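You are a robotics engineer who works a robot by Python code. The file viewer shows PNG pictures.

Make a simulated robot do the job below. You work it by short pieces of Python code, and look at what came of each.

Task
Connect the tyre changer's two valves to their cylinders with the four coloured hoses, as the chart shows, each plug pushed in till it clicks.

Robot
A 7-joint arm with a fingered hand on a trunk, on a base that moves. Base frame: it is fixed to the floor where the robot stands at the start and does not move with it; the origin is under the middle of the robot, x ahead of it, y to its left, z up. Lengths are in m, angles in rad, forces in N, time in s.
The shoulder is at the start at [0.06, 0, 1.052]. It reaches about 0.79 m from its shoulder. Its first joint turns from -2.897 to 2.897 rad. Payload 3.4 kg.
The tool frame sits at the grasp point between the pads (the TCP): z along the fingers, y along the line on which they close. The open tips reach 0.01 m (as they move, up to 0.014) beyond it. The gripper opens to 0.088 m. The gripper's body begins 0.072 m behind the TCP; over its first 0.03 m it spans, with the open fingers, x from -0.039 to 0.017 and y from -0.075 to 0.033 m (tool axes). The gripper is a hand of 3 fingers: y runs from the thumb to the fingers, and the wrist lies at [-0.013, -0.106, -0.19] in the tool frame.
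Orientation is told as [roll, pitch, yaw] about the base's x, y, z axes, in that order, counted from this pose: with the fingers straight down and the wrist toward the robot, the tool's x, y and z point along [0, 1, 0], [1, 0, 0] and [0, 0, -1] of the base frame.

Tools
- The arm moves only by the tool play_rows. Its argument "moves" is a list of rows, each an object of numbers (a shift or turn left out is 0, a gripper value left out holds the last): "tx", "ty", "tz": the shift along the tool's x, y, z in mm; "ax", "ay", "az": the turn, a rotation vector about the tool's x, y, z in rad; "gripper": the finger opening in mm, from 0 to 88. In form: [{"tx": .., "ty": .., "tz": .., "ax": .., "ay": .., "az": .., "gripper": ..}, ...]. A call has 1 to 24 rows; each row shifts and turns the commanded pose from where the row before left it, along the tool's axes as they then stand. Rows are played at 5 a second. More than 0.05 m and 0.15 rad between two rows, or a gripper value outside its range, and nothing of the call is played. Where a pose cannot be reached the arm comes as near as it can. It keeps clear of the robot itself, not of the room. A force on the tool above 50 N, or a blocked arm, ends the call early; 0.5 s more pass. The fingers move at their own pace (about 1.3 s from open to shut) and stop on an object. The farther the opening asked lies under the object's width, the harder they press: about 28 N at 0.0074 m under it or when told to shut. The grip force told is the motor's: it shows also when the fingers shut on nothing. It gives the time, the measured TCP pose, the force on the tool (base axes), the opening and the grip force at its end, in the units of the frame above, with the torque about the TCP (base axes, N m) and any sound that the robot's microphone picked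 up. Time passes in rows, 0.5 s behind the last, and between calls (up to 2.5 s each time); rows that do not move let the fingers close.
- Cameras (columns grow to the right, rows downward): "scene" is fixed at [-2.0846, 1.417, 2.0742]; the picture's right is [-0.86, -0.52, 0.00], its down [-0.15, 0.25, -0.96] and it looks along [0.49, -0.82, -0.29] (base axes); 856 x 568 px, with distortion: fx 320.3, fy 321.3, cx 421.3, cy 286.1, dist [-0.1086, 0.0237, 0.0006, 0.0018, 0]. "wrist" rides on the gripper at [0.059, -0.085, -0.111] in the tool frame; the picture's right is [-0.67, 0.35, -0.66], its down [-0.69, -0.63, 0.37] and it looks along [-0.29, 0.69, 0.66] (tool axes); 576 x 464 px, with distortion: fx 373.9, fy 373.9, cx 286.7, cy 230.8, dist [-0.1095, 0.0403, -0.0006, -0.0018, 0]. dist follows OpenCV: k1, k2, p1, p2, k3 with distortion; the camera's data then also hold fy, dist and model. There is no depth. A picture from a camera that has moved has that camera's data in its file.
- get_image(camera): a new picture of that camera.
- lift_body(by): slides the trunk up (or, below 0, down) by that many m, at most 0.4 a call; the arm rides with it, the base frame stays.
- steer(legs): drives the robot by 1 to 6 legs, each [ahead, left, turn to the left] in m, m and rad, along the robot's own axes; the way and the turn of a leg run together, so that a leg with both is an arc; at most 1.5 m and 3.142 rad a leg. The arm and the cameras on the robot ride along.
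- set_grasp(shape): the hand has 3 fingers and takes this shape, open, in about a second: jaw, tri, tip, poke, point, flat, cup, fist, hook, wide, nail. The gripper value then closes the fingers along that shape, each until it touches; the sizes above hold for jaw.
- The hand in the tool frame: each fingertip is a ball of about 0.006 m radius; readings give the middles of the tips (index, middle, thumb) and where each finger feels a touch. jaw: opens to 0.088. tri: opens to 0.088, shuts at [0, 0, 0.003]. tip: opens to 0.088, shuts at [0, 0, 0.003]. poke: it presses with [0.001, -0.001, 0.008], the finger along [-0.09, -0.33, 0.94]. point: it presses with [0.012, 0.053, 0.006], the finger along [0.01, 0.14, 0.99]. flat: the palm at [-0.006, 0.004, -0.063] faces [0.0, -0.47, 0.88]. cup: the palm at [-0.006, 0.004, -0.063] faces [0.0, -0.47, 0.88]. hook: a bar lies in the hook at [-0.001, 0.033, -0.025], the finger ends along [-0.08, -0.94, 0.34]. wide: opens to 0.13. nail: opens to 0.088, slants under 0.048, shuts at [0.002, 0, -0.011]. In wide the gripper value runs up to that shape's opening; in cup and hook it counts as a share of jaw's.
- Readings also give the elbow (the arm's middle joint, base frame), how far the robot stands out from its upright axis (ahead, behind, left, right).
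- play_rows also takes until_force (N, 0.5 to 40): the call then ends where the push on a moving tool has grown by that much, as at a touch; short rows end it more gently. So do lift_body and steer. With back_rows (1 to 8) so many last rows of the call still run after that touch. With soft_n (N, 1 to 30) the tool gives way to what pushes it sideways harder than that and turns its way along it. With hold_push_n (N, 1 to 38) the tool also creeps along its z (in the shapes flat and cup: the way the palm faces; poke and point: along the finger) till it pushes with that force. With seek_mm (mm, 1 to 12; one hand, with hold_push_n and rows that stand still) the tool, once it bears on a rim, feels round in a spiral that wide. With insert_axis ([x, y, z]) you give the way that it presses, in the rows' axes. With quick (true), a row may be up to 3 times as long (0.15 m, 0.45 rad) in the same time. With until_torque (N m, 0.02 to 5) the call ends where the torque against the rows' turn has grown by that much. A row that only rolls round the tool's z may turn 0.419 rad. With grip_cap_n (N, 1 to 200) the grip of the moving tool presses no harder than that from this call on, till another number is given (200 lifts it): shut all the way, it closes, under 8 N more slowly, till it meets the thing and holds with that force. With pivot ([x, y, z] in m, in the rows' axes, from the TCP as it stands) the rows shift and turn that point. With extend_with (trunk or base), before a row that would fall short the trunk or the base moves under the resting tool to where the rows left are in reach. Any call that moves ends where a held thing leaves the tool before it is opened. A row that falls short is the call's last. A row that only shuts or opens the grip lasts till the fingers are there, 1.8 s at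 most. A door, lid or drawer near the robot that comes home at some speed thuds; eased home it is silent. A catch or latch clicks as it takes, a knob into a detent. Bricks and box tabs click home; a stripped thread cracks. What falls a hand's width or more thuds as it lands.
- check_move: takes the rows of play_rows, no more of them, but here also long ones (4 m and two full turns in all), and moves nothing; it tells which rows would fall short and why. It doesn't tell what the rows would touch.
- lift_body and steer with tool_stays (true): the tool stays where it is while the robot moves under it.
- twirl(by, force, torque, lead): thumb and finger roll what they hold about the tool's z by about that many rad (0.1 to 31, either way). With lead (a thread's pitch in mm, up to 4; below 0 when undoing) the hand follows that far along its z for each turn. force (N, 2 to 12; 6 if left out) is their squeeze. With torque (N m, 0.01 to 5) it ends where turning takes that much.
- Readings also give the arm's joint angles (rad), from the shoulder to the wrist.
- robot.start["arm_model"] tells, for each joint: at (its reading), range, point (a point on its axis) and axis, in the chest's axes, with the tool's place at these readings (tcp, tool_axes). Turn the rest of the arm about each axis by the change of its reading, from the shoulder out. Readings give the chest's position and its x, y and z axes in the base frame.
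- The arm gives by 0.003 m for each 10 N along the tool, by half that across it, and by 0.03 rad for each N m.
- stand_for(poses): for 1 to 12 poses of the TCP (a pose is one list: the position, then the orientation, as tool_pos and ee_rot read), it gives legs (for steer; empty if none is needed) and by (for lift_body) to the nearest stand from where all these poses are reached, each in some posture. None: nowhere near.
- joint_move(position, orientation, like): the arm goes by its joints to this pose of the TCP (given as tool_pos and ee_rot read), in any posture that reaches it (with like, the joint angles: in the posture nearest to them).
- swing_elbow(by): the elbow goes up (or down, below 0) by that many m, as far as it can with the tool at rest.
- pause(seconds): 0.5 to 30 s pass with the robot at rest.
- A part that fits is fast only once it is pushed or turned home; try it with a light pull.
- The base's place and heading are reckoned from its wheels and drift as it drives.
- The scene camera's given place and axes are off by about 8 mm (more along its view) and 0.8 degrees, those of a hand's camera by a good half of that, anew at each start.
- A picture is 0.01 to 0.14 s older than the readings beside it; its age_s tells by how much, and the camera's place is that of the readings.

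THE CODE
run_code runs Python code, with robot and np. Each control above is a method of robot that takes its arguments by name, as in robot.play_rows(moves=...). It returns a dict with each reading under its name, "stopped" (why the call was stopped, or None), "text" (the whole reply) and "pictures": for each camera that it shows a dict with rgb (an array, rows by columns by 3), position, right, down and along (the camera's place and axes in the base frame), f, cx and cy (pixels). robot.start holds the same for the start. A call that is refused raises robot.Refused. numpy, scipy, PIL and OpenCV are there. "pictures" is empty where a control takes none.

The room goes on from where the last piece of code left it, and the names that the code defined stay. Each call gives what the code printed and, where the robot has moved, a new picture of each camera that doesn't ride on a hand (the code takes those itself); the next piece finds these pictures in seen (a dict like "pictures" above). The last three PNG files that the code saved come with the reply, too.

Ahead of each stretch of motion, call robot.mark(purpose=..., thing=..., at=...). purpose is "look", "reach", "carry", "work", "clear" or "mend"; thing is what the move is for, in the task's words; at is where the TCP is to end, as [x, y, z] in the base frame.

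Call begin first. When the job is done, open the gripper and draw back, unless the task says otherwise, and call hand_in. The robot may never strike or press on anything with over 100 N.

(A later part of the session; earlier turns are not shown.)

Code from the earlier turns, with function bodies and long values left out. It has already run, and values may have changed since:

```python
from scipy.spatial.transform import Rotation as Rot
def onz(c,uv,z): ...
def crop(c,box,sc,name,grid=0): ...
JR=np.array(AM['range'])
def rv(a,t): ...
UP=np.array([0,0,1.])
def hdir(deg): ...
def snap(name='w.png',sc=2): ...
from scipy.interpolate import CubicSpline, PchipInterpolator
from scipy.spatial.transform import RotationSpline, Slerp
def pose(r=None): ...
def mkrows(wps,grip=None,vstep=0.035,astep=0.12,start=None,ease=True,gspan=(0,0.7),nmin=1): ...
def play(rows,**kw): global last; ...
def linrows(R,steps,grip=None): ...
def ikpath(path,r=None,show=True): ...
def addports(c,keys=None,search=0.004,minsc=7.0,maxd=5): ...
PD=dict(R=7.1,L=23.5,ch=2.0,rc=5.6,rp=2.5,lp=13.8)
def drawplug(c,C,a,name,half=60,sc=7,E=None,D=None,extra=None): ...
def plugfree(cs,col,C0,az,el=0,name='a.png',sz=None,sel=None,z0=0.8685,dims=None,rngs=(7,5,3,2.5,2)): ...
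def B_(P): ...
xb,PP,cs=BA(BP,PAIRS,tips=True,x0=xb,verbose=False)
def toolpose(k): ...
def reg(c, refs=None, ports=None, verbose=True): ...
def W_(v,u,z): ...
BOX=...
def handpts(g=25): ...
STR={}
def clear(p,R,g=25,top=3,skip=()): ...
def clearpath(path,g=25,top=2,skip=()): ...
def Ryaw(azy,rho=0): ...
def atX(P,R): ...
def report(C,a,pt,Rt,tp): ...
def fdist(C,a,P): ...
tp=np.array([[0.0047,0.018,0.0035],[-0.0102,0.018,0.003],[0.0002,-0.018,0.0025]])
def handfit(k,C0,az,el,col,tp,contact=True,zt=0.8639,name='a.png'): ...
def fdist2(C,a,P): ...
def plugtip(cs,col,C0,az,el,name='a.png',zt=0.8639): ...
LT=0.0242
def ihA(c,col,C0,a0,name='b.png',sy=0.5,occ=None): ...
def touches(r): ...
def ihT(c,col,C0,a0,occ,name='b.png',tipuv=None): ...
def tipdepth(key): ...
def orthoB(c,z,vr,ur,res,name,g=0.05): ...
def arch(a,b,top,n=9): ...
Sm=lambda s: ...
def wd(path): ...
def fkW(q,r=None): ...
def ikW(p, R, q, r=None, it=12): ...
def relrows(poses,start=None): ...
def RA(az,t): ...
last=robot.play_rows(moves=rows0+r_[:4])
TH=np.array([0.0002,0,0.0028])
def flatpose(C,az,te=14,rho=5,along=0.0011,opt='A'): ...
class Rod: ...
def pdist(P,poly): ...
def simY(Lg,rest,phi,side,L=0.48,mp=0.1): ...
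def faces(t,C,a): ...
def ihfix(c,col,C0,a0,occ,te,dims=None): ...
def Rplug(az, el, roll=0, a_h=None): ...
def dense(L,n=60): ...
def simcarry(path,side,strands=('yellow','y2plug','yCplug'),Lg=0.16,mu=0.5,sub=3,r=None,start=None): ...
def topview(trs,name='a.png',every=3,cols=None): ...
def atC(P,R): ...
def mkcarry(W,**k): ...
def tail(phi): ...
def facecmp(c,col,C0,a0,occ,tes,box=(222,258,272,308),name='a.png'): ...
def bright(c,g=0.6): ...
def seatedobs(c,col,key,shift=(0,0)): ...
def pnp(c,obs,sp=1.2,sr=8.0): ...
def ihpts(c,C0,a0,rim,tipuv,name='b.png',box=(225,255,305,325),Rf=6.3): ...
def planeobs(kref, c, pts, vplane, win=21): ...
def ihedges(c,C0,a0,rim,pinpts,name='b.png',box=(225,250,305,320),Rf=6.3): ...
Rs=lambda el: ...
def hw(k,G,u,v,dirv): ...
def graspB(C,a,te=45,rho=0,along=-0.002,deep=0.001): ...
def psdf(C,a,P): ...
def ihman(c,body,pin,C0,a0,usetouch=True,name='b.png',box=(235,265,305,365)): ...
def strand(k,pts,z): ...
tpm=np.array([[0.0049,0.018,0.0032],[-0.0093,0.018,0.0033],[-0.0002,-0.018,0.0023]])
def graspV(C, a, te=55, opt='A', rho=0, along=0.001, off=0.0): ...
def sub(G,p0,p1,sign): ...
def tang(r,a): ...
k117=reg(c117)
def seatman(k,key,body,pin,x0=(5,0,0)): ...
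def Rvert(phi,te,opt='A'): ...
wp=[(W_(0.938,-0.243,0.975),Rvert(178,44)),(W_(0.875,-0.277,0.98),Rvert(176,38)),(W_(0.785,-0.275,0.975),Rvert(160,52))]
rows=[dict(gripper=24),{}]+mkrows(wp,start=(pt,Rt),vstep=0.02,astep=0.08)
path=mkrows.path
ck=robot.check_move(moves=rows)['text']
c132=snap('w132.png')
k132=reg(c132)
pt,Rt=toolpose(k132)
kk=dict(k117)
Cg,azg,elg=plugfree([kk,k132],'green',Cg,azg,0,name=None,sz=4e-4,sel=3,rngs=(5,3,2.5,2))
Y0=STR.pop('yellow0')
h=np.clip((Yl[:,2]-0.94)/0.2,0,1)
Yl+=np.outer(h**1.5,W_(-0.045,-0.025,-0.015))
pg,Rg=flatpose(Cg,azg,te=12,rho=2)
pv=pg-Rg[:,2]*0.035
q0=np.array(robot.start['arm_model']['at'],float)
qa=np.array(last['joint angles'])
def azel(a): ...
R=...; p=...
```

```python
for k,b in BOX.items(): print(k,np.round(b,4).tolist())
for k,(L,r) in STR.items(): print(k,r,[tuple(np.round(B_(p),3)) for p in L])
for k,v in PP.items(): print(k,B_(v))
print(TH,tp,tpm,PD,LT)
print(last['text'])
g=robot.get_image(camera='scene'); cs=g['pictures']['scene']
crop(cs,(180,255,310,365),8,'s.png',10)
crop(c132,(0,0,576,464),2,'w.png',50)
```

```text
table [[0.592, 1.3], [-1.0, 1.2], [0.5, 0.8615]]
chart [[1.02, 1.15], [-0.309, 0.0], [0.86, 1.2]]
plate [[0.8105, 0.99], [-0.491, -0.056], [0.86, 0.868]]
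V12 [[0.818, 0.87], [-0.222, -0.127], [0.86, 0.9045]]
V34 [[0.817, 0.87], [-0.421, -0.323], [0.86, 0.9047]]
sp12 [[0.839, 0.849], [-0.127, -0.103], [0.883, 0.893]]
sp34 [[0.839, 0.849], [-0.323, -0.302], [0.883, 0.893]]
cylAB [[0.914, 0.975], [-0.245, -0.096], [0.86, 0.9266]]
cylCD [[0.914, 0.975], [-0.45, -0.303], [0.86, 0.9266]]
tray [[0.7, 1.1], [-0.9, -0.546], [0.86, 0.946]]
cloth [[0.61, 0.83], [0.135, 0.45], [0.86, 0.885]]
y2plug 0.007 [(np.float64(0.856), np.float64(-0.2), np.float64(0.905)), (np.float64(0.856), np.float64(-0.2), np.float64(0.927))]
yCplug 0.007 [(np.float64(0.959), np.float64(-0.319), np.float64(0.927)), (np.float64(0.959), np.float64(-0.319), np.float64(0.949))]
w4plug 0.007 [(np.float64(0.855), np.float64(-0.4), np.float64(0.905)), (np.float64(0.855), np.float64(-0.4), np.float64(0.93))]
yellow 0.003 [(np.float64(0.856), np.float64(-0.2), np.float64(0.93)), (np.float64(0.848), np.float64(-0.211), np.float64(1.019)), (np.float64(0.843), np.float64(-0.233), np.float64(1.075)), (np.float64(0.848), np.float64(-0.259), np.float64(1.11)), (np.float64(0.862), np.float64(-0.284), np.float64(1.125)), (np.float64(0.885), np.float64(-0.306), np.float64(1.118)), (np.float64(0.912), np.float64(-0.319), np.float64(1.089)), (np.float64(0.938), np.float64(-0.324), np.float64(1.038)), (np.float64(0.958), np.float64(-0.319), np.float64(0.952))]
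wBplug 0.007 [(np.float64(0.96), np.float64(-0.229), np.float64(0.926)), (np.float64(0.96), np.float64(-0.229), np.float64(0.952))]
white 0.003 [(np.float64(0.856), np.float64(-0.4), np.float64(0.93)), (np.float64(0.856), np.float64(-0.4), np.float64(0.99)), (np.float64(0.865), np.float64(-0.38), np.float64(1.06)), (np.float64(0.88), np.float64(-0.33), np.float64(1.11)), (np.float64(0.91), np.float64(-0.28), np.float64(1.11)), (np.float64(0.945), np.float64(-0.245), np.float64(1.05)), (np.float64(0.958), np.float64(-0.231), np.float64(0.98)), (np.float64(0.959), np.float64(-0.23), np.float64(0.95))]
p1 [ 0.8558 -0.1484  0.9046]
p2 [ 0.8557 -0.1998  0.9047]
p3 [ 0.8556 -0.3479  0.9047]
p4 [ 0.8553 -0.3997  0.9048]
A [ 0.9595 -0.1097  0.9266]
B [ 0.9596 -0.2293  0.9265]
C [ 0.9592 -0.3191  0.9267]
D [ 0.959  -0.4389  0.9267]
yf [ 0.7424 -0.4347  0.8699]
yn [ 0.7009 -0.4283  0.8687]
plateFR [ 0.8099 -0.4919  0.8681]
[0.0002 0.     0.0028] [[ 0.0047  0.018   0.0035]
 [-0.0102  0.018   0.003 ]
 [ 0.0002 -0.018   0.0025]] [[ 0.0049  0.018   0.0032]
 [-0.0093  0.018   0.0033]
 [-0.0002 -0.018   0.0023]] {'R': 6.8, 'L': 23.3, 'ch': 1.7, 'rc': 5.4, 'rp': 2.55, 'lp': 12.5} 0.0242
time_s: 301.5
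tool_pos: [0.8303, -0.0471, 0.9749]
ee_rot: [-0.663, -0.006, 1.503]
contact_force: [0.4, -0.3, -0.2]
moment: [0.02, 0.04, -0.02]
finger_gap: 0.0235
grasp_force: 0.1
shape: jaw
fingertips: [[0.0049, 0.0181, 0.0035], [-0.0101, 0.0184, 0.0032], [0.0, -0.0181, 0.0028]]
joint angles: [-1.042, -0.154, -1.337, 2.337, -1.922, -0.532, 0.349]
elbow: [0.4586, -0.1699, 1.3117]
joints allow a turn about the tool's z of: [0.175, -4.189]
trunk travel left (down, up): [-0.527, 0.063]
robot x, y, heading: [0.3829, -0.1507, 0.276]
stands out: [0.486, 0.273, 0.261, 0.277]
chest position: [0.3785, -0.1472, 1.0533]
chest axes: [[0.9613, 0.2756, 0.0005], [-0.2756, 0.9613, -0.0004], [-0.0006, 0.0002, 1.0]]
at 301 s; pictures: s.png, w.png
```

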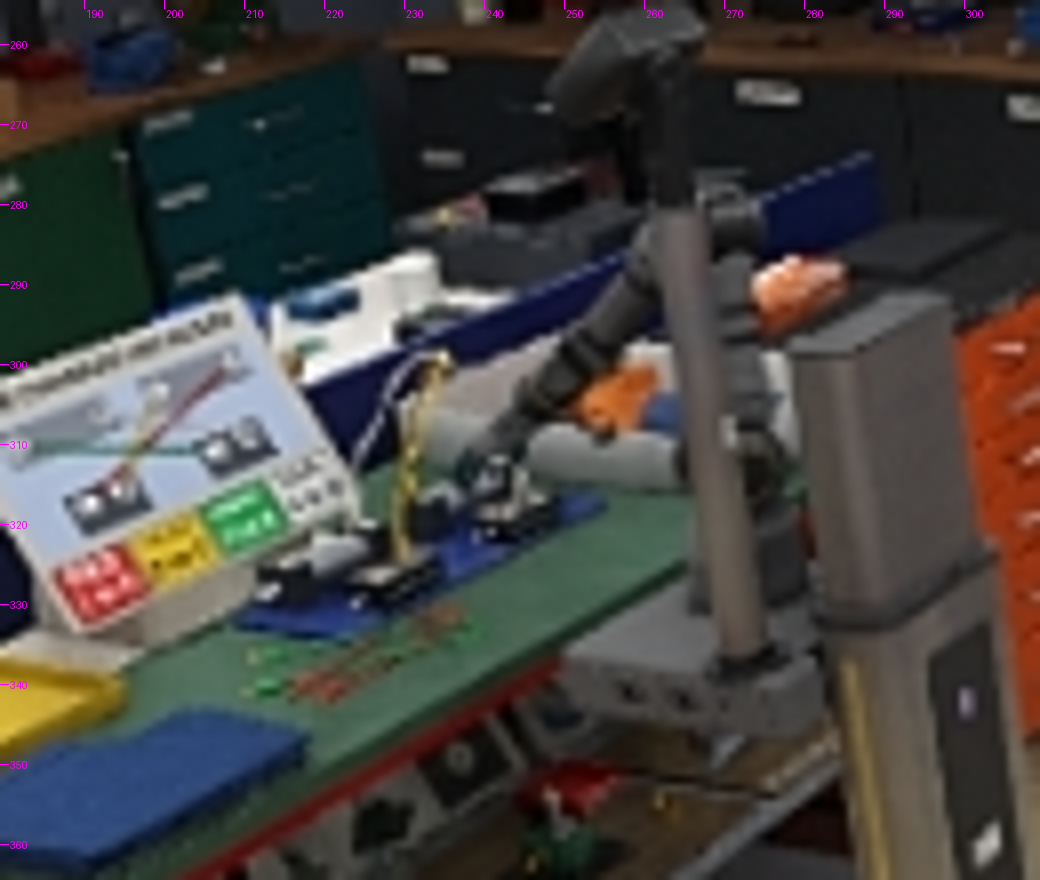

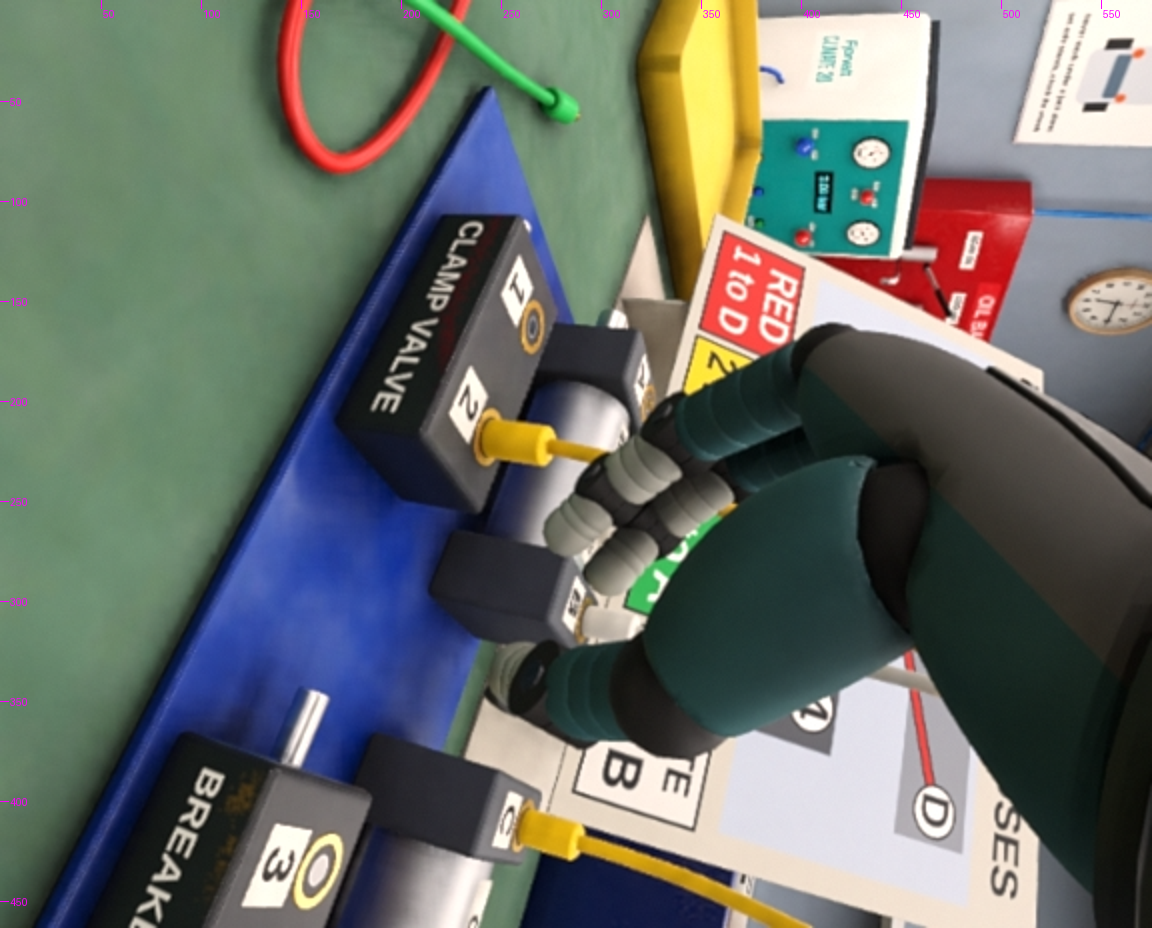

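```python
print(Cg,B_(Cg),azg); pg,Rg=flatpose(Cg,azg,te=12,rho=2); pv=pg-0.035*Rg[:,2]
qa=np.array(last['joint angles'])
qv,e,er,_=ikW(pv,Rg,[-0.76,0.59,-0.11,1.65,-0.87,0.78,2.06],it=40); print(qv.round(2),e,er)
# waypoint: same orientation family, moved left and a bit toward the robot
for wv,wu,wz in ((0.76,-0.15,0.98),(0.75,-0.12,0.98)):
    pw=W_(wv,wu,wz); q=qa.copy()
    Rw=rv(UP,np.radians(10))@Rt
    for s in np.linspace(0,1,8): q,e,er,_=ikW(pt*(1-s)+pw*s,Slerp([0,1],Rot.from_matrix([Rt,Rw]))(s).as_matrix(),q,it=20)
    print('wp',q.round(2),e,er)
    f=PchipInterpolator([0,0.35,1],np.array([qa,q,qv]))
    for s in np.linspace(0,1,14):
        p,R=fkW(f(s)); print(round(s,2),f(s).round(2),B_(p),clear(p,R,25,2))
print(JR)
```

```text
[0.81807266 0.23304743 0.86859218] [ 0.8506 -0.0015  0.8686] 65.14532584053909
[-0.91  0.61 -0.29  1.65 -0.75  0.73  1.99] 1.1443916996305594e-16 2.4752270010072687e-16
wp [-0.81 -0.2  -0.74  2.44 -1.83 -0.4   0.41] 2.2929868617541516e-16 3.1053040060488436e-16
0.0 [-1.04 -0.15 -1.34  2.34 -1.92 -0.53  0.35] [ 0.7849 -0.2745  0.9758] [(np.float64(50.4), 'yellow', 'middle'), (np.float64(73.9), 'V12', 'index')]
0.08 [-0.97 -0.18 -1.18  2.39 -1.92 -0.52  0.35] [ 0.7726 -0.2359  0.9711] [(np.float64(56.2), 'yellow', 'middle'), (np.float64(68.8), 'V12', 'index')]
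0.15 [-0.9  -0.19 -1.03  2.42 -1.9  -0.5   0.36] [ 0.7654 -0.2066  0.9716] [(np.float64(64.3), 'yellow', 'middle'), (np.float64(74.1), 'V12', 'index')]
0.23 [-0.85 -0.2  -0.9   2.43 -1.88 -0.46  0.38] [ 0.7621 -0.1828  0.9745] [(np.float64(76.1), 'yellow', 'middle'), (np.float64(78.6), 'V12', 'index')]
0.31 [-0.82 -0.2  -0.79  2.44 -1.85 -0.42  0.4 ] [ 0.7607 -0.1615  0.9781] [(np.float64(82.3), 'V12', 'index'), (np.float64(86.7), 'yellow', 'thumb')]
0.38 [-0.81 -0.19 -0.7   2.43 -1.81 -0.37  0.42] [ 0.7601 -0.141   0.9814] [(np.float64(85.4), 'V12', 'index'), (np.float64(94.5), 'yellow', 'thumb')]
0.46 [-0.81 -0.17 -0.63  2.41 -1.75 -0.31  0.49] [ 0.7656 -0.1238  0.9845] [(np.float64(86.8), 'V12', 'index'), (np.float64(99.7), 'yellow', 'thumb')]
0.54 [-0.81 -0.12 -0.55  2.36 -1.67 -0.21  0.61] [ 0.7771 -0.1084  0.9867] [(np.float64(85.7), 'V12', 'thumb'), (np.float64(101.1), 'sp12', 'index')]
0.62 [-0.82 -0.04 -0.48  2.29 -1.56 -0.1   0.76] [ 0.7925 -0.0929  0.9868] [(np.float64(81.2), 'V12', 'thumb'), (np.float64(96.5), 'sp12', 'index')]
0.69 [-0.82  0.06 -0.42  2.2  -1.43  0.03  0.95] [ 0.8093 -0.0762  0.9833] [(np.float64(79.1), 'V12', 'thumb'), (np.float64(90.0), 'sp12', 'thumb')]
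0.77 [-0.84  0.17 -0.37  2.08 -1.28  0.18  1.18] [ 0.8253 -0.0582  0.9744] [(np.float64(82.1), 'V12', 'thumb'), (np.float64(82.8), 'sp12', 'thumb')]
0.85 [-0.85  0.31 -0.33  1.95 -1.12  0.35  1.43] [ 0.8383 -0.0395  0.9588] [(np.float64(74.7), 'cylAB', 'middle'), (np.float64(80.0), 'plate', 'thumb')]
0.92 [-0.88  0.45 -0.3   1.81 -0.94  0.53  1.7 ] [ 0.8458 -0.0216  0.9358] [(np.float64(63.0), 'plate', 'middle'), (np.float64(63.4), 'table', 'thumb')]
1.0 [-0.91  0.61 -0.29  1.65 -0.75  0.73  1.99] [ 0.8451 -0.0059  0.9061] [(np.float64(34.1), 'table', 'middle'), (np.float64(39.3), 'plate', 'middle')]
wp [-0.85 -0.22 -0.66  2.46 -1.76 -0.3   0.42] 1.7554167342883506e-16 2.0980858086910343e-16
0.0 [-1.04 -0.15 -1.34  2.34 -1.92 -0.53  0.35] [ 0.7849 -0.2745  0.9758] [(np.float64(50.4), 'yellow', 'middle'), (np.float64(73.9), 'V12', 'index')]
0.08 [-0.98 -0.19 -1.15  2.4  -1.91 -0.5   0.35] [ 0.7719 -0.2226  0.9717] [(np.float64(55.7), 'yellow', 'middle'), (np.float64(69.9), 'V12', 'index')]
0.15 [-0.93 -0.21 -0.98  2.43 -1.88 -0.46  0.37] [ 0.7617 -0.182   0.9728] [(np.float64(76.9), 'yellow', 'middle'), (np.float64(77.7), 'V12', 'index')]
0.23 [-0.88 -0.21 -0.82  2.45 -1.84 -0.4   0.38] [ 0.7547 -0.1512  0.9755] [(np.float64(84.6), 'V12', 'middle'), (np.float64(95.2), 'yellow', 'thumb')]
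0.31 [-0.86 -0.22 -0.7   2.46 -1.79 -0.34  0.41] [ 0.7509 -0.1288  0.9785] [(np.float64(90.3), 'V12', 'middle'), (np.float64(105.9), 'table', 'index')]
0.38 [-0.85 -0.21 -0.62  2.46 -1.74 -0.27  0.44] [ 0.7504 -0.1142  0.9811] [(np.float64(95.5), 'V12', 'middle'), (np.float64(108.6), 'table', 'index')]
0.46 [-0.85 -0.19 -0.56  2.43 -1.67 -0.19  0.51] [ 0.7557 -0.1032  0.9832] [(np.float64(95.2), 'V12', 'thumb'), (np.float64(111.0), 'table', 'index')]
0.54 [-0.85 -0.14 -0.49  2.39 -1.58 -0.09  0.63] [ 0.7659 -0.093   0.9843] [(np.float64(91.9), 'V12', 'thumb'), (np.float64(107.0), 'sp12', 'middle')]
0.62 [-0.86 -0.06 -0.44  2.31 -1.48  0.02  0.78] [ 0.7795 -0.0821  0.9833] [(np.float64(87.7), 'V12', 'thumb'), (np.float64(100.9), 'sp12', 'middle')]
0.69 [-0.86  0.04 -0.39  2.22 -1.36  0.14  0.97] [ 0.795  -0.0692  0.9791] [(np.float64(84.7), 'V12', 'thumb'), (np.float64(93.9), 'sp12', 'middle')]
0.77 [-0.87  0.16 -0.35  2.1  -1.22  0.27  1.19] [ 0.8108 -0.0542  0.9702] [(np.float64(85.7), 'V12', 'thumb'), (np.float64(86.3), 'sp12', 'middle')]
0.85 [-0.88  0.29 -0.32  1.97 -1.08  0.41  1.44] [ 0.8257 -0.0377  0.9554] [(np.float64(77.7), 'plate', 'thumb'), (np.float64(78.1), 'sp12', 'middle')]
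0.92 [-0.89  0.45 -0.3   1.82 -0.92  0.56  1.71] [ 0.8379 -0.021   0.9341] [(np.float64(61.2), 'plate', 'middle'), (np.float64(61.9), 'table', 'thumb')]
1.0 [-0.91  0.61 -0.29  1.65 -0.75  0.73  1.99] [ 0.8451 -0.0059  0.9061] [(np.float64(34.1), 'table', 'middle'), (np.float64(39.3), 'plate', 'middle')]
[[-2.86234  2.86234]
 [-1.46608  2.05949]
 [-2.56563  2.56563]
 [ 0.03491  2.56563]
 [-2.86234  2.86234]
 [-2.00713  2.00713]
 [-3.00197  3.00197]]
at 301 s; pictures: none, as the robot has not moved
```

```python
pw=W_(0.77,-0.17,0.978); q=qa.copy(); Rw=rv(UP,np.radians(4))@Rt
for s in np.linspace(0,1,8): q,e,er,_=ikW(pt*(1-s)+pw*s,Slerp([0,1],Rot.from_matrix([Rt,Rw]))(s).as_matrix(),q,it=20)
qv,e,er,_=ikW(pv,Rg,[-0.76,0.59,-0.11,1.65,-0.87,0.78,2.06],it=40)
f=PchipInterpolator([0,0.22,1],np.array([qa,q,qv]))
wps=[fkW(f(s)) for s in np.linspace(0,1,12)[1:-1]]+[(pv,Rg)]
rows=mkrows(wps,start=(pt,Rt),vstep=0.03,astep=0.11); print(len(rows)); clearpath(mkrows.path); wd(mkrows.path)
print(robot.check_move(moves=rows)['text'])
ikpath(mkrows.path)
```

```text
25
[ 0.7832 -0.2622  0.9754] [(np.float64(48.3), 'yellow', 'middle'), (np.float64(69.8), 'V12', 'index')]
[ 0.7796 -0.2376  0.9754] [(np.float64(48.8), 'yellow', 'middle'), (np.float64(68.4), 'V12', 'index')]
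[ 0.7747 -0.2087  0.9755] [(np.float64(53.6), 'yellow', 'middle'), (np.float64(71.1), 'V12', 'index')]
[ 0.7703 -0.1799  0.9767] [(np.float64(68.9), 'yellow', 'middle'), (np.float64(74.5), 'V12', 'index')]
[ 0.7727 -0.1526  0.9809] [(np.float64(76.4), 'V12', 'index'), (np.float64(81.2), 'yellow', 'thumb')]
[ 0.7773 -0.1356  0.9822] [(np.float64(75.5), 'V12', 'index'), (np.float64(87.1), 'yellow', 'thumb')]
[ 0.7819 -0.125   0.9821] [(np.float64(75.1), 'V12', 'index'), (np.float64(91.4), 'yellow', 'thumb')]
[ 0.7864 -0.1162  0.981 ] [(np.float64(75.0), 'V12', 'index'), (np.float64(88.9), 'sp12', 'index')]
[ 0.7909 -0.1084  0.9791] [(np.float64(74.8), 'V12', 'thumb'), (np.float64(85.6), 'sp12', 'index')]
[ 0.7952 -0.1009  0.9768] [(np.float64(72.0), 'V12', 'thumb'), (np.float64(82.7), 'sp12', 'index')]
[ 0.7995 -0.0938  0.974 ] [(np.float64(69.9), 'V12', 'thumb'), (np.float64(80.0), 'sp12', 'index')]
[ 0.8036 -0.0867  0.9709] [(np.float64(68.7), 'V12', 'thumb'), (np.float64(77.8), 'sp12', 'index')]
[ 0.8077 -0.0798  0.9674] [(np.float64(68.5), 'V12', 'thumb'), (np.float64(74.6), 'sp12', 'middle')]
[ 0.8117 -0.0729  0.9635] [(np.float64(69.5), 'V12', 'thumb'), (np.float64(71.6), 'sp12', 'middle')]
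[ 0.8156 -0.066   0.9593] [(np.float64(68.8), 'sp12', 'middle'), (np.float64(71.6), 'V12', 'thumb')]
[ 0.8195 -0.0592  0.9548] [(np.float64(66.4), 'sp12', 'middle'), (np.float64(72.6), 'V12', 'middle')]
[ 0.8232 -0.0524  0.95  ] [(np.float64(64.3), 'sp12', 'middle'), (np.float64(71.2), 'plate', 'thumb')]
[ 0.8268 -0.0458  0.9449] [(np.float64(62.8), 'sp12', 'middle'), (np.float64(66.8), 'plate', 'thumb')]
[ 0.8303 -0.0391  0.9395] [(np.float64(61.9), 'sp12', 'middle'), (np.float64(63.6), 'plate', 'thumb')]
[ 0.8336 -0.0326  0.9338] [(np.float64(59.0), 'plate', 'middle'), (np.float64(61.7), 'sp12', 'middle')]
[ 0.8366 -0.0262  0.9279] [(np.float64(53.3), 'plate', 'middle'), (np.float64(56.0), 'table', 'thumb')]
[ 0.8394 -0.0199  0.9216] [(np.float64(48.0), 'plate', 'middle'), (np.float64(50.0), 'table', 'thumb')]
[ 0.842  -0.0138  0.9151] [(np.float64(43.5), 'plate', 'middle'), (np.float64(43.8), 'table', 'thumb')]
[ 0.8441 -0.0086  0.9093] [(np.float64(37.6), 'table', 'middle'), (np.float64(40.5), 'plate', 'middle')]
[ 0.8451 -0.0059  0.9061] [(np.float64(34.1), 'table', 'middle'), (np.float64(39.3), 'plate', 'middle')]
wrist-shoulder [0.287, 0.28, 0.273, 0.267, 0.269, 0.275, 0.283, 0.291, 0.299, 0.308, 0.317, 0.325, 0.334, 0.344, 0.353, 0.362, 0.372, 0.381, 0.39, 0.399, 0.409, 0.418, 0.427, 0.435, 0.439]
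Traceback (most recent call last):
  File "code260", line 7, in <module>
    print(robot.check_move(moves=rows)['text'])
          ~~~~~~~~~~~~~~~~^^^^^^^^^^^^
Refused: the rows must be a list of 1 to 24 entries
at 301 s; pictures: none, as the robot has not moved
```

```python
pw=W_(0.778,-0.17,0.98); q=qa.copy(); Rw=rv(UP,np.radians(4))@Rt
for s in np.linspace(0,1,8): q,e,er,_=ikW(pt*(1-s)+pw*s,Slerp([0,1],Rot.from_matrix([Rt,Rw]))(s).as_matrix(),q,it=20)
f=PchipInterpolator([0,0.22,1],np.array([qa,q,qv]))
wps=[fkW(f(s)) for s in np.linspace(0,1,12)[1:-1]]+[(pv,Rg)]
rows=mkrows(wps,start=(pt,Rt),vstep=0.033,astep=0.12); print(len(rows)); print(min(clear(p,R)[0] for p,R in mkrows.path[:12])); wd(mkrows.path)
print(robot.check_move(moves=rows)['text'])
ikpath(mkrows.path)
```

```text
24
(np.float64(46.1), 'yellow', 'middle')
wrist-shoulder [0.287, 0.282, 0.277, 0.275, 0.278, 0.286, 0.294, 0.302, 0.311, 0.32, 0.329, 0.338, 0.348, 0.357, 0.366, 0.375, 0.384, 0.393, 0.402, 0.411, 0.419, 0.428, 0.435, 0.439]
every row is in reach
fingertips at the last pose, as now bent (base frame): [[0.833, 0.227, 0.905], [0.827, 0.215, 0.903], [0.798, 0.238, 0.904]]
[-0.89 -0.11 -1.16  2.35 -1.86 -0.55  0.33] 0.0 0.0 elbow [ 0.46 -0.16  1.31] wrist [ 0.71 -0.14  1.13]
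[-0.82 -0.12 -1.01  2.37 -1.84 -0.52  0.34] 0.0 0.0 elbow [ 0.46 -0.16  1.31] wrist [ 0.71 -0.11  1.13]
[-0.79 -0.14 -0.88  2.39 -1.81 -0.45  0.36] 0.0 0.0 elbow [ 0.45 -0.16  1.31] wrist [ 0.7  -0.09  1.13]
[-0.79 -0.15 -0.76  2.4  -1.76 -0.37  0.4 ] 0.0 0.0 elbow [ 0.45 -0.15  1.31] wrist [ 0.69 -0.06  1.14]
[-0.81 -0.14 -0.66  2.39 -1.68 -0.26  0.48] 0.0 0.0 elbow [ 0.45 -0.15  1.32] wrist [ 0.68 -0.03  1.14]
[-0.84 -0.1  -0.59  2.36 -1.58 -0.16  0.56] 0.0 0.0 elbow [ 0.45 -0.14  1.32] wrist [0.67 0.   1.14]
[-0.86 -0.07 -0.55  2.32 -1.52 -0.08  0.66] 0.0 0.0 elbow [ 0.46 -0.13  1.32] wrist [0.67 0.02 1.14]
[-0.88 -0.03 -0.53  2.29 -1.37 -0.01  0.66] 0.0 0.0 elbow [ 0.46 -0.12  1.31] wrist [0.67 0.04 1.14]
[-0.9   0.01 -0.51  2.25 -1.43  0.05  0.86] 0.0 0.0 elbow [ 0.47 -0.11  1.31] wrist [0.67 0.05 1.14]
[-0.91  0.06 -0.49  2.21 -1.36  0.1   0.92] 0.0 0.0 elbow [ 0.47 -0.1   1.31] wrist [0.67 0.07 1.14]
[-0.93  0.1  -0.48  2.17 -1.29  0.15  1.  ] 0.0 0.0 elbow [ 0.47 -0.08  1.31] wrist [0.67 0.08 1.14]
[-0.95  0.14 -0.47  2.13 -1.24  0.2   1.08] 0.0 0.0 elbow [ 0.47 -0.07  1.31] wrist [0.67 0.1  1.14]
[-0.96  0.19 -0.47  2.09 -1.17  0.25  1.14] 0.0 0.0 elbow [ 0.48 -0.06  1.3 ] wrist [0.67 0.11 1.13]
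[-0.98  0.23 -0.47  2.05 -1.12  0.29  1.22] 0.0 0.0 elbow [ 0.48 -0.05  1.3 ] wrist [0.67 0.12 1.13]
[-0.99  0.28 -0.47  2.01 -1.06  0.33  1.29] 0.0 0.0 elbow [ 0.48 -0.04  1.3 ] wrist [0.68 0.14 1.13]
[-1.01  0.32 -0.47  1.97 -0.99  0.37  1.36] 0.0 0.0 elbow [ 0.48 -0.03  1.29] wrist [0.68 0.15 1.12]
[-1.03  0.37 -0.49  1.93 -0.93  0.41  1.43] 0.0 0.0 elbow [ 0.48 -0.02  1.29] wrist [0.68 0.16 1.12]
[-1.05  0.42 -0.5   1.88 -0.86  0.45  1.5 ] 0.0 0.0 elbow [ 0.48 -0.01  1.28] wrist [0.68 0.17 1.11]
[-1.07  0.47 -0.52  1.84 -0.78  0.48  1.55] 0.0 0.0 elbow [0.49 0.01 1.27] wrist [0.68 0.18 1.11]
[-1.1   0.52 -0.55  1.8  -0.7   0.52  1.61] 0.0 0.0 elbow [0.48 0.02 1.27] wrist [0.68 0.19 1.1 ]
[-1.13  0.57 -0.59  1.75 -0.61  0.55  1.66] 0.0 0.0 elbow [0.48 0.03 1.26] wrist [0.69 0.2  1.1 ]
[-1.17  0.63 -0.64  1.71 -0.5   0.59  1.7 ] 0.0 0.0 elbow [0.48 0.04 1.25] wrist [0.69 0.21 1.09]
[-1.2   0.69 -0.69  1.67 -0.4   0.62  1.73] 0.0 0.0 elbow [0.48 0.05 1.24] wrist [0.69 0.22 1.09]
[-1.23  0.73 -0.73  1.65 -0.31  0.63  1.72] 0.0 0.0 elbow [0.47 0.06 1.23] wrist [0.69 0.23 1.09]
at 301 s; pictures: scene
```

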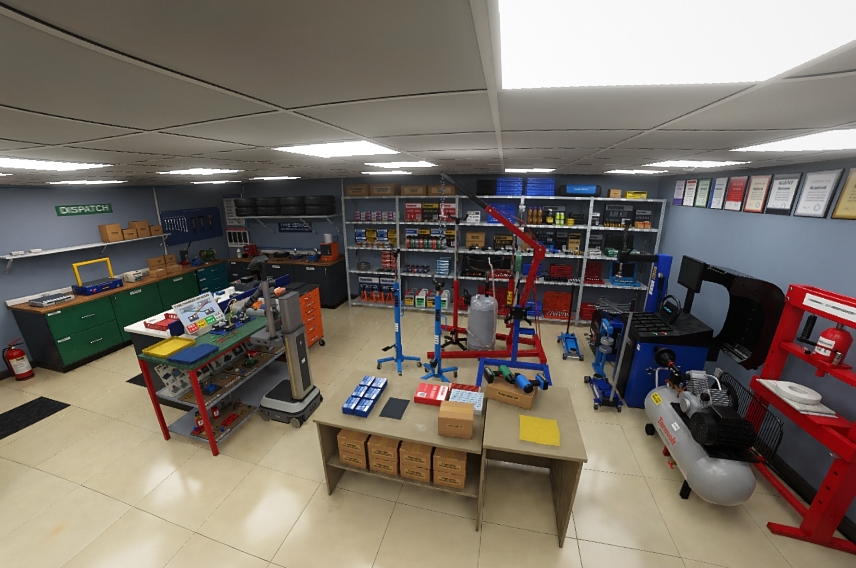

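```python
robot.mark(purpose='reach',thing='green hose plug',at=[float(x) for x in pg])
play(rows)
c133=snap(); addports(c133); k133=reg(c133); pt,Rt=toolpose(k133); print(B_(pt),(pt-pv).round(4),Rot.from_matrix(Rt@Rg.T).as_rotvec().round(4))
Cg1,azg1,elg1=plugfree([k133],'green',Cg,azg,0,sz=3e-4,sel=1.5); print(B_(Cg1))
```

```text
stopped None
time_s 306.7
tool_pos [0.8141, 0.2307, 0.9068]
ee_rot [0.206, -0.035, -0.435]
contact_force [0.2, 0.7, 0.8]
moment [-0.01, 0.01, 0.0]
finger_gap 0.0235
grasp_force 0.1
fingertips [[0.0049, 0.0181, 0.0035], [-0.0101, 0.0184, 0.0032], [0.0, -0.0181, 0.0028]]
joint angles [-1.201, 0.716, -0.689, 1.634, -0.358, 0.642, 1.752]
elbow [0.4737, 0.0557, 1.2317]
   joints allow a turn about the tool's z of: [1.396, -3.491]
   robot x, y, heading: [0.3829, -0.1507, 0.276]
   chest position: [0.3782, -0.1464, 1.0526]
A [377.7 125.5] [-0.5 -1.2] 8.76 8.5 True
B [466. 157.] [-0.4 -0.8] 8.61 6.7 False
C [529.  161.7] [ 19.4 -11.8] 0.0 13.6 False
D [549.6 187.9] [-0.3 -0.4] 7.54 6.0 False
reg [-0.7  0.2  0.8  2.6  3.1 -1.2] [15, 11, 11] 1 tool [0.8154 0.2292 0.9075] read [0.8141 0.2307 0.9068]
[ 0.847  -0.0044  0.9075] [0.0015 0.0019 0.0013] [-0.0009  0.0018 -0.0028]
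plug [0.828  0.2358 0.8685] az 31.9 el -0.1 err 0.405 []
[ 0.8609 -0.0016  0.8685]
at 307 s; pictures: scene, w.png, a.png
```

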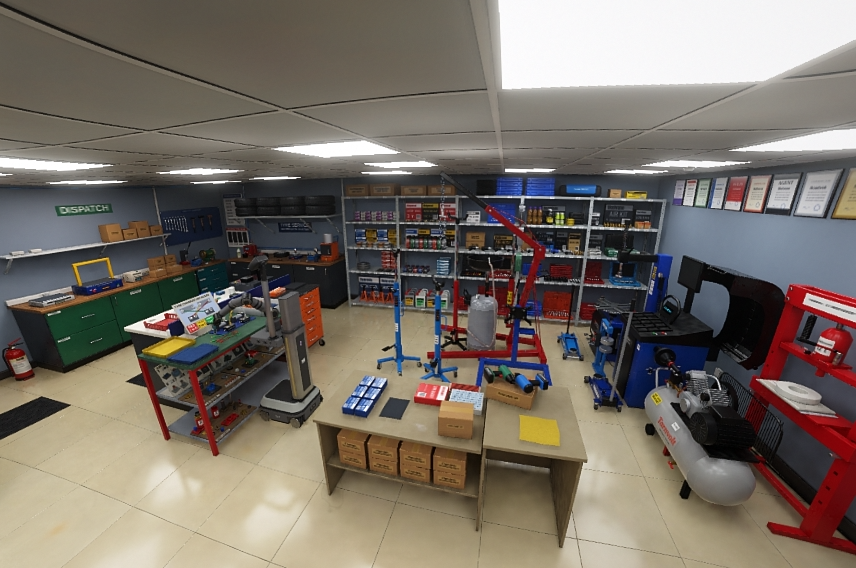

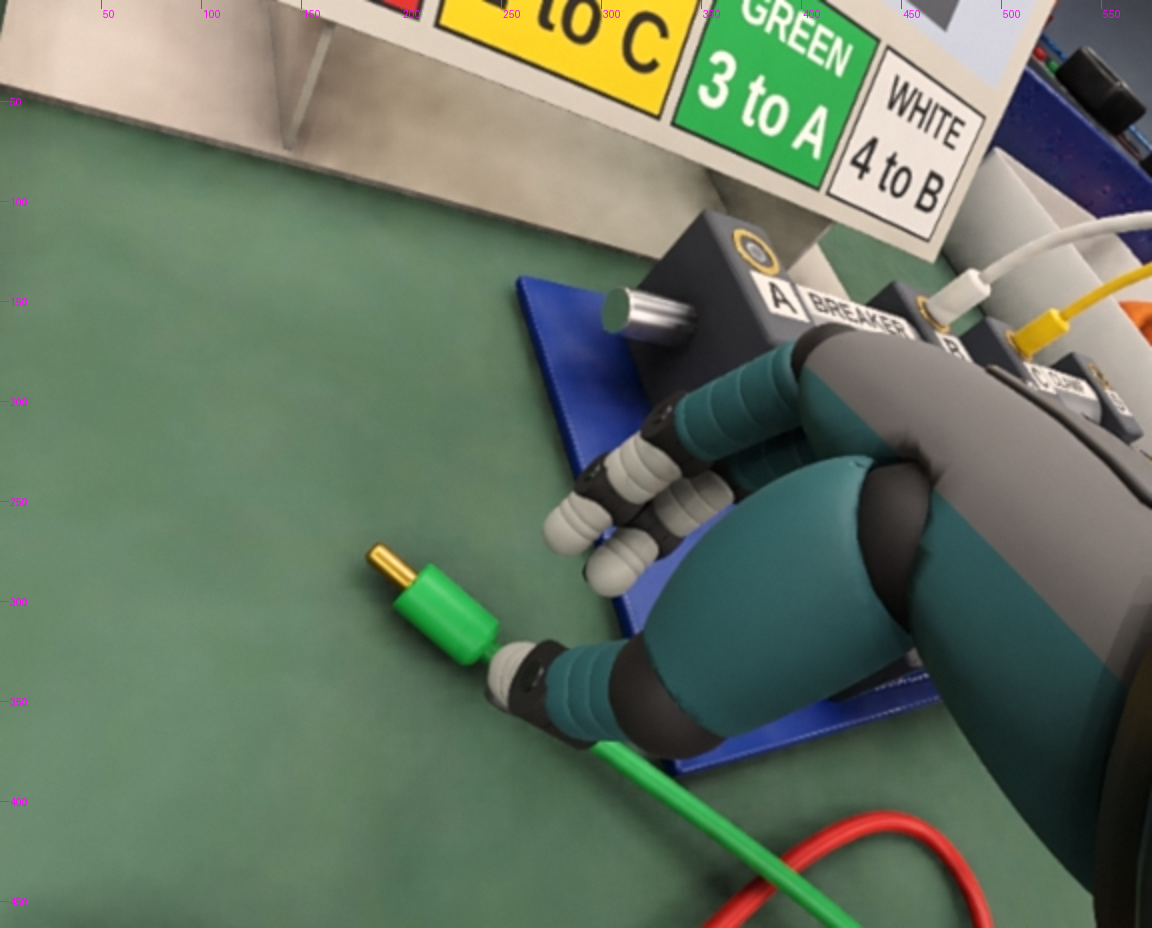

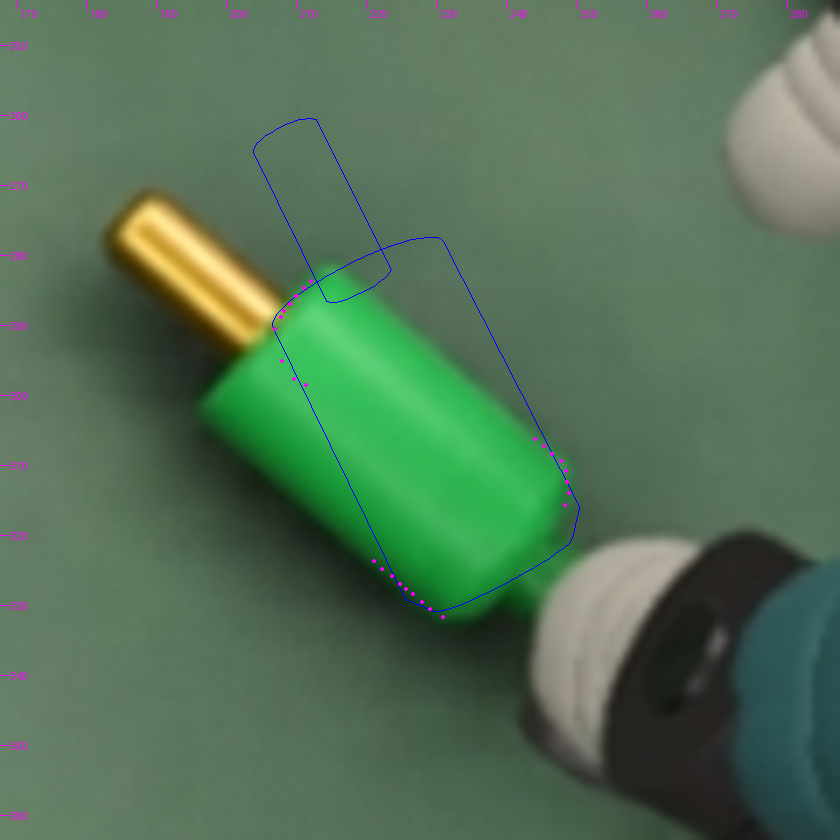

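```python
C0=onz(k133,(223.5,306.5),0.8685); T0=onz(k133,(186,275.5),0.8685); a0=np.degrees(np.arctan2(*(T0-C0)[1::-1])); print(B_(C0),a0,np.linalg.norm(T0-C0))
Cg1,azg1,elg1=plugfree([k133],'green',C0,a0,0,sz=3e-4,sel=1.5,rngs=(4,3,2.5,2)); print(B_(Cg1))
Cf,_,_=plugfree([k133],'green',Cg1,azg1,0,rngs=(3,2.5,2),name=None); print(B_(Cf))
print('rod end',B_(onz(k133,(308,155),0.897)))
```

```text
[0.8601 0.0016 0.8685] 59.94318026578959 0.023766231575344438
plug [0.8261 0.2387 0.8685] az 57.8 el 0.4 err 0.24 []
[0.8599 0.0018 0.8685]
plug [0.8257 0.2388 0.8691] az 56.1 el -2.2 err 0.23 []
[0.8596 0.002  0.8691]
rod end [ 0.9479 -0.0644  0.897 ]
at 307 s; pictures: a.png
```

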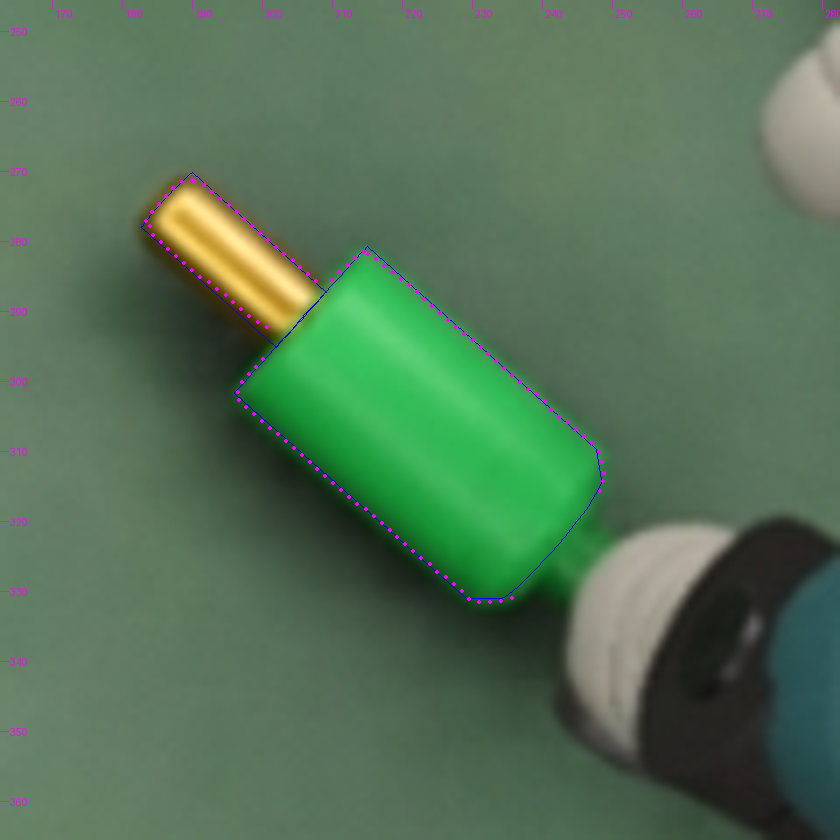

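```python
BOX['rodA']=[[0.94,0.956],[-0.096,-0.062],[0.888,0.906]]
Cg,azg=Cg1,58.5
pg,Rg=flatpose(Cg,azg,te=7,rho=2,along=0.001); report(Cg,hdir(azg),pg,Rg,tpm); print([(pg+Rg@t)[2].round(4) for t in tpm])
rows=mkrows([(pg+[0,0,0.018],Rg),(pg+[0,0,0.003],Rg)],start=(pt,Rt),vstep=0.012,astep=0.08); print(len(rows)); clearpath(mkrows.path,skip=('table',))
play(rows)
c134=snap(None); addports(c134,['A']); k134=reg(c134); pt,Rt=toolpose(k134); print(B_(pt),(pt-pg).round(4),Rot.from_matrix(Rt@Rg.T).as_rotvec().round(4))
report(Cg,hdir(azg),pt,Rt,last['fingertips'])
drawplug(k134,Cg,hdir(azg),'a.png')
crop(bright(c134),(215,255,325,345),10,'b.png',10)
```

```text
tool C [-0.8  0.   2.5] a [ 0.993 -0.     0.122] t_eff 7.0
   index along 5.7 dist 18.0 deep 0.0
   middle along -8.4 dist 18.1 deep 1.9
   thumb along 0.5 dist 18.0 deep -0.2
[np.float64(0.8691), np.float64(0.8673), np.float64(0.8682)]
6
[ 0.8503 -0.0028  0.9049] [(np.float64(40.5), 'plate', 'middle'), (np.float64(64.2), 'cylAB', 'middle')]
[ 8.557e-01 -1.000e-04  8.997e-01] [(np.float64(39.0), 'plate', 'middle'), (np.float64(60.3), 'rodA', 'index')]
[0.8596 0.0019 0.8928] [(np.float64(36.2), 'plate', 'middle'), (np.float64(56.9), 'rodA', 'index')]
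[0.8602 0.0021 0.8853] [(np.float64(31.8), 'plate', 'middle'), (np.float64(55.9), 'rodA', 'index')]
[0.8602 0.0021 0.8781] [(np.float64(27.4), 'plate', 'middle'), (np.float64(55.9), 'rodA', 'index')]
[0.8602 0.0021 0.8741] [(np.float64(25.0), 'plate', 'middle'), (np.float64(55.9), 'rodA', 'index')]
stopped None
time_s 308.3
tool_pos [0.8269, 0.2402, 0.874]
ee_rot [0.121, -0.035, -0.553]
contact_force [-0.7, -0.6, 0.0]
moment [0.0, -0.01, -0.02]
finger_gap 0.0235
grasp_force 0.0
fingertips [[0.0049, 0.0181, 0.0035], [-0.0101, 0.0184, 0.0032], [0.0, -0.0181, 0.0028]]
joint angles [-1.1, 0.908, -0.623, 1.388, -0.271, 0.836, 1.759]
elbow [0.4996, 0.0857, 1.1907]
   joints allow a turn about the tool's z of: [0.873, -1.396]
   robot x, y, heading: [0.3829, -0.1507, 0.276]
   chest position: [0.3783, -0.1463, 1.0526]
A [411.8  92.3] [-0.2 -1.6] 8.87 8.2 True
reg [ 0.1 -0.3 -0.   1.8  2.3 -2.2] [101] 1 tool [0.8268 0.2389 0.8742] read [0.8269 0.2402 0.874 ]
[0.8606 0.0017 0.8742] [ 0.0005 -0.0003  0.0031] [-0.0013  0.001  -0.0067]
 tool C [-1.2 -0.7  5.6] a [ 0.993 -0.007  0.12 ] t_eff 6.9
   index along 5.7 dist 19.1 deep -2.8
   middle along -9.3 dist 19.1 deep -1.3
   thumb along 1.0 dist 17.6 deep -2.9
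at 308 s; pictures: scene, a.png, b.png
```

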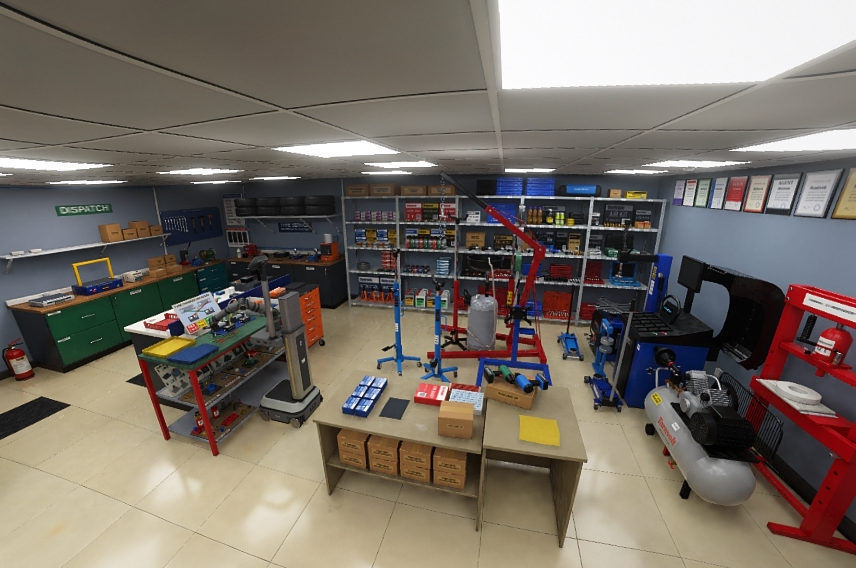

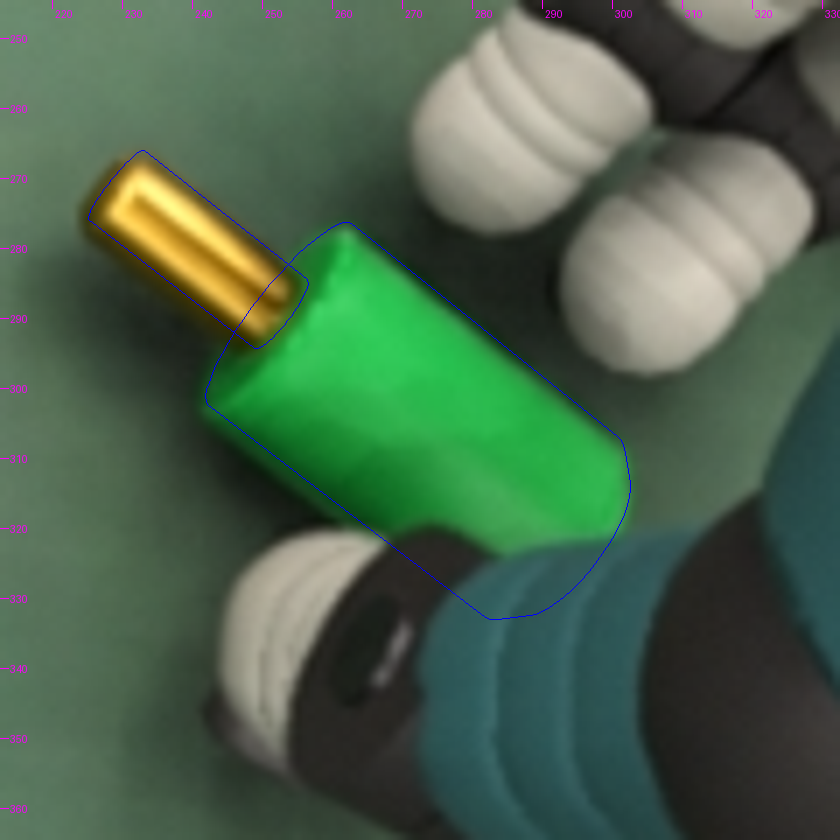

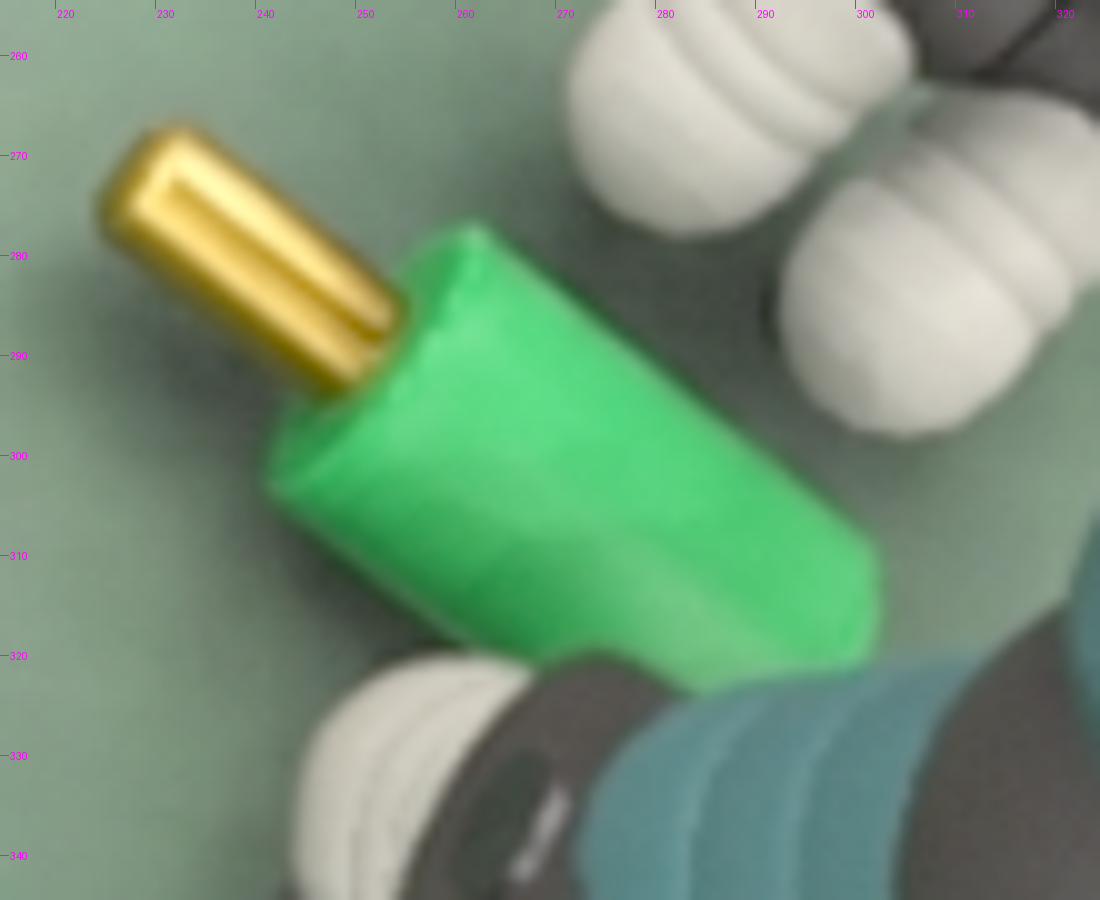

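```python
Cg2,azg2,_=plugfree([k133,k134],'green',Cg,azg,0,sz=3e-4,sel=1.0,rngs=(3,2.5,2),name=None)
d=np.array([0,0,-0.0032])-0.001*Rt[:,1]*[1,1,0]+0.0008*hdir(azg)
play(linrows(Rt,[d*0.6,d*0.4]),until_force=2.0)
print(last['contact_force'],last['tool_pos'])
play([dict(gripper=0),{}],grip_cap_n=4)
c135=snap(None); addports(c135,['A']); k135=reg(c135); pt,Rt=toolpose(k135); print(B_(pt))
print(tang(last,Rt.T@hdir(azg)))
report(Cg2,hdir(azg2),pt,Rt,last['fingertips'])
crop(bright(c135),(215,255,325,345),10,'b.png',10)
```

```text
plug [0.826  0.2387 0.8683] az 56.7 el -0.3 err 0.421 []
stopped None
time_s 309.0
tool_pos [0.8241, 0.2403, 0.871]
ee_rot [0.121, -0.035, -0.553]
contact_force [0.2, -0.4, 0.9]
moment [0.02, 0.01, -0.03]
finger_gap 0.0235
grasp_force 0.0
fingertips [[0.0049, 0.0181, 0.0035], [-0.0101, 0.0184, 0.0032], [0.0003, -0.0185, 0.0019]]
joint angles [-1.1, 0.913, -0.621, 1.382, -0.271, 0.834, 1.763]
elbow [0.4984, 0.085, 1.191]
   touch: [-, -, [-0.0048, -0.0215, 0.0099]]
   joints allow a turn about the tool's z of: [0.873, -1.396]
   robot x, y, heading: [0.3829, -0.1507, 0.276]
   chest position: [0.3783, -0.1463, 1.0526]
[0.2, -0.4, 0.9] [0.8241, 0.2403, 0.871]
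stopped None
time_s 310.2
tool_pos [0.8238, 0.2405, 0.871]
ee_rot [0.121, -0.037, -0.552]
contact_force [-0.3, 0.6, 2.3]
moment [0.0, 0.0, -0.02]
finger_gap 0.0083
grasp_force 3.9
fingertips [[0.0053, 0.0093, 0.004], [-0.0089, 0.01, 0.0023], [-0.0005, -0.0134, 0.0032]]
joint angles [-1.101, 0.915, -0.621, 1.382, -0.271, 0.836, 1.763]
elbow [0.4998, 0.0831, 1.1923]
   mean force: [0.25, -0.1, 1.34]
   touch: [[0.0051, 0.0057, 0.0037], [-0.0108, 0.006, 0.0059], [-0.0001, -0.0078, 0.0029]]
   joints allow a turn about the tool's z of: [0.873, -1.396]
   robot x, y, heading: [0.3829, -0.1507, 0.276]
   chest position: [0.3781, -0.1464, 1.0526]
A [415.5  90.5] [-1.2 -0.6] 8.77 7.8 True
reg [ 0.5 -0.9  0.2  1.8  0.7 -2. ] [333, 89, 8] 1 tool [0.8252 0.2405 0.8722] read [0.8238 0.2405 0.871 ]
[0.8596 0.0037 0.8722]
[4, -44, 4]
 tool C [-1.6  1.5  3.8] a [0.992 0.028 0.122] t_eff 7.0
   index along 7.1 dist 7.7 deep -0.6
   middle along -7.2 dist 8.7 deep -0.6
   thumb along 0.6 dist 14.9 deep -0.7
at 310 s; pictures: scene, b.png
```

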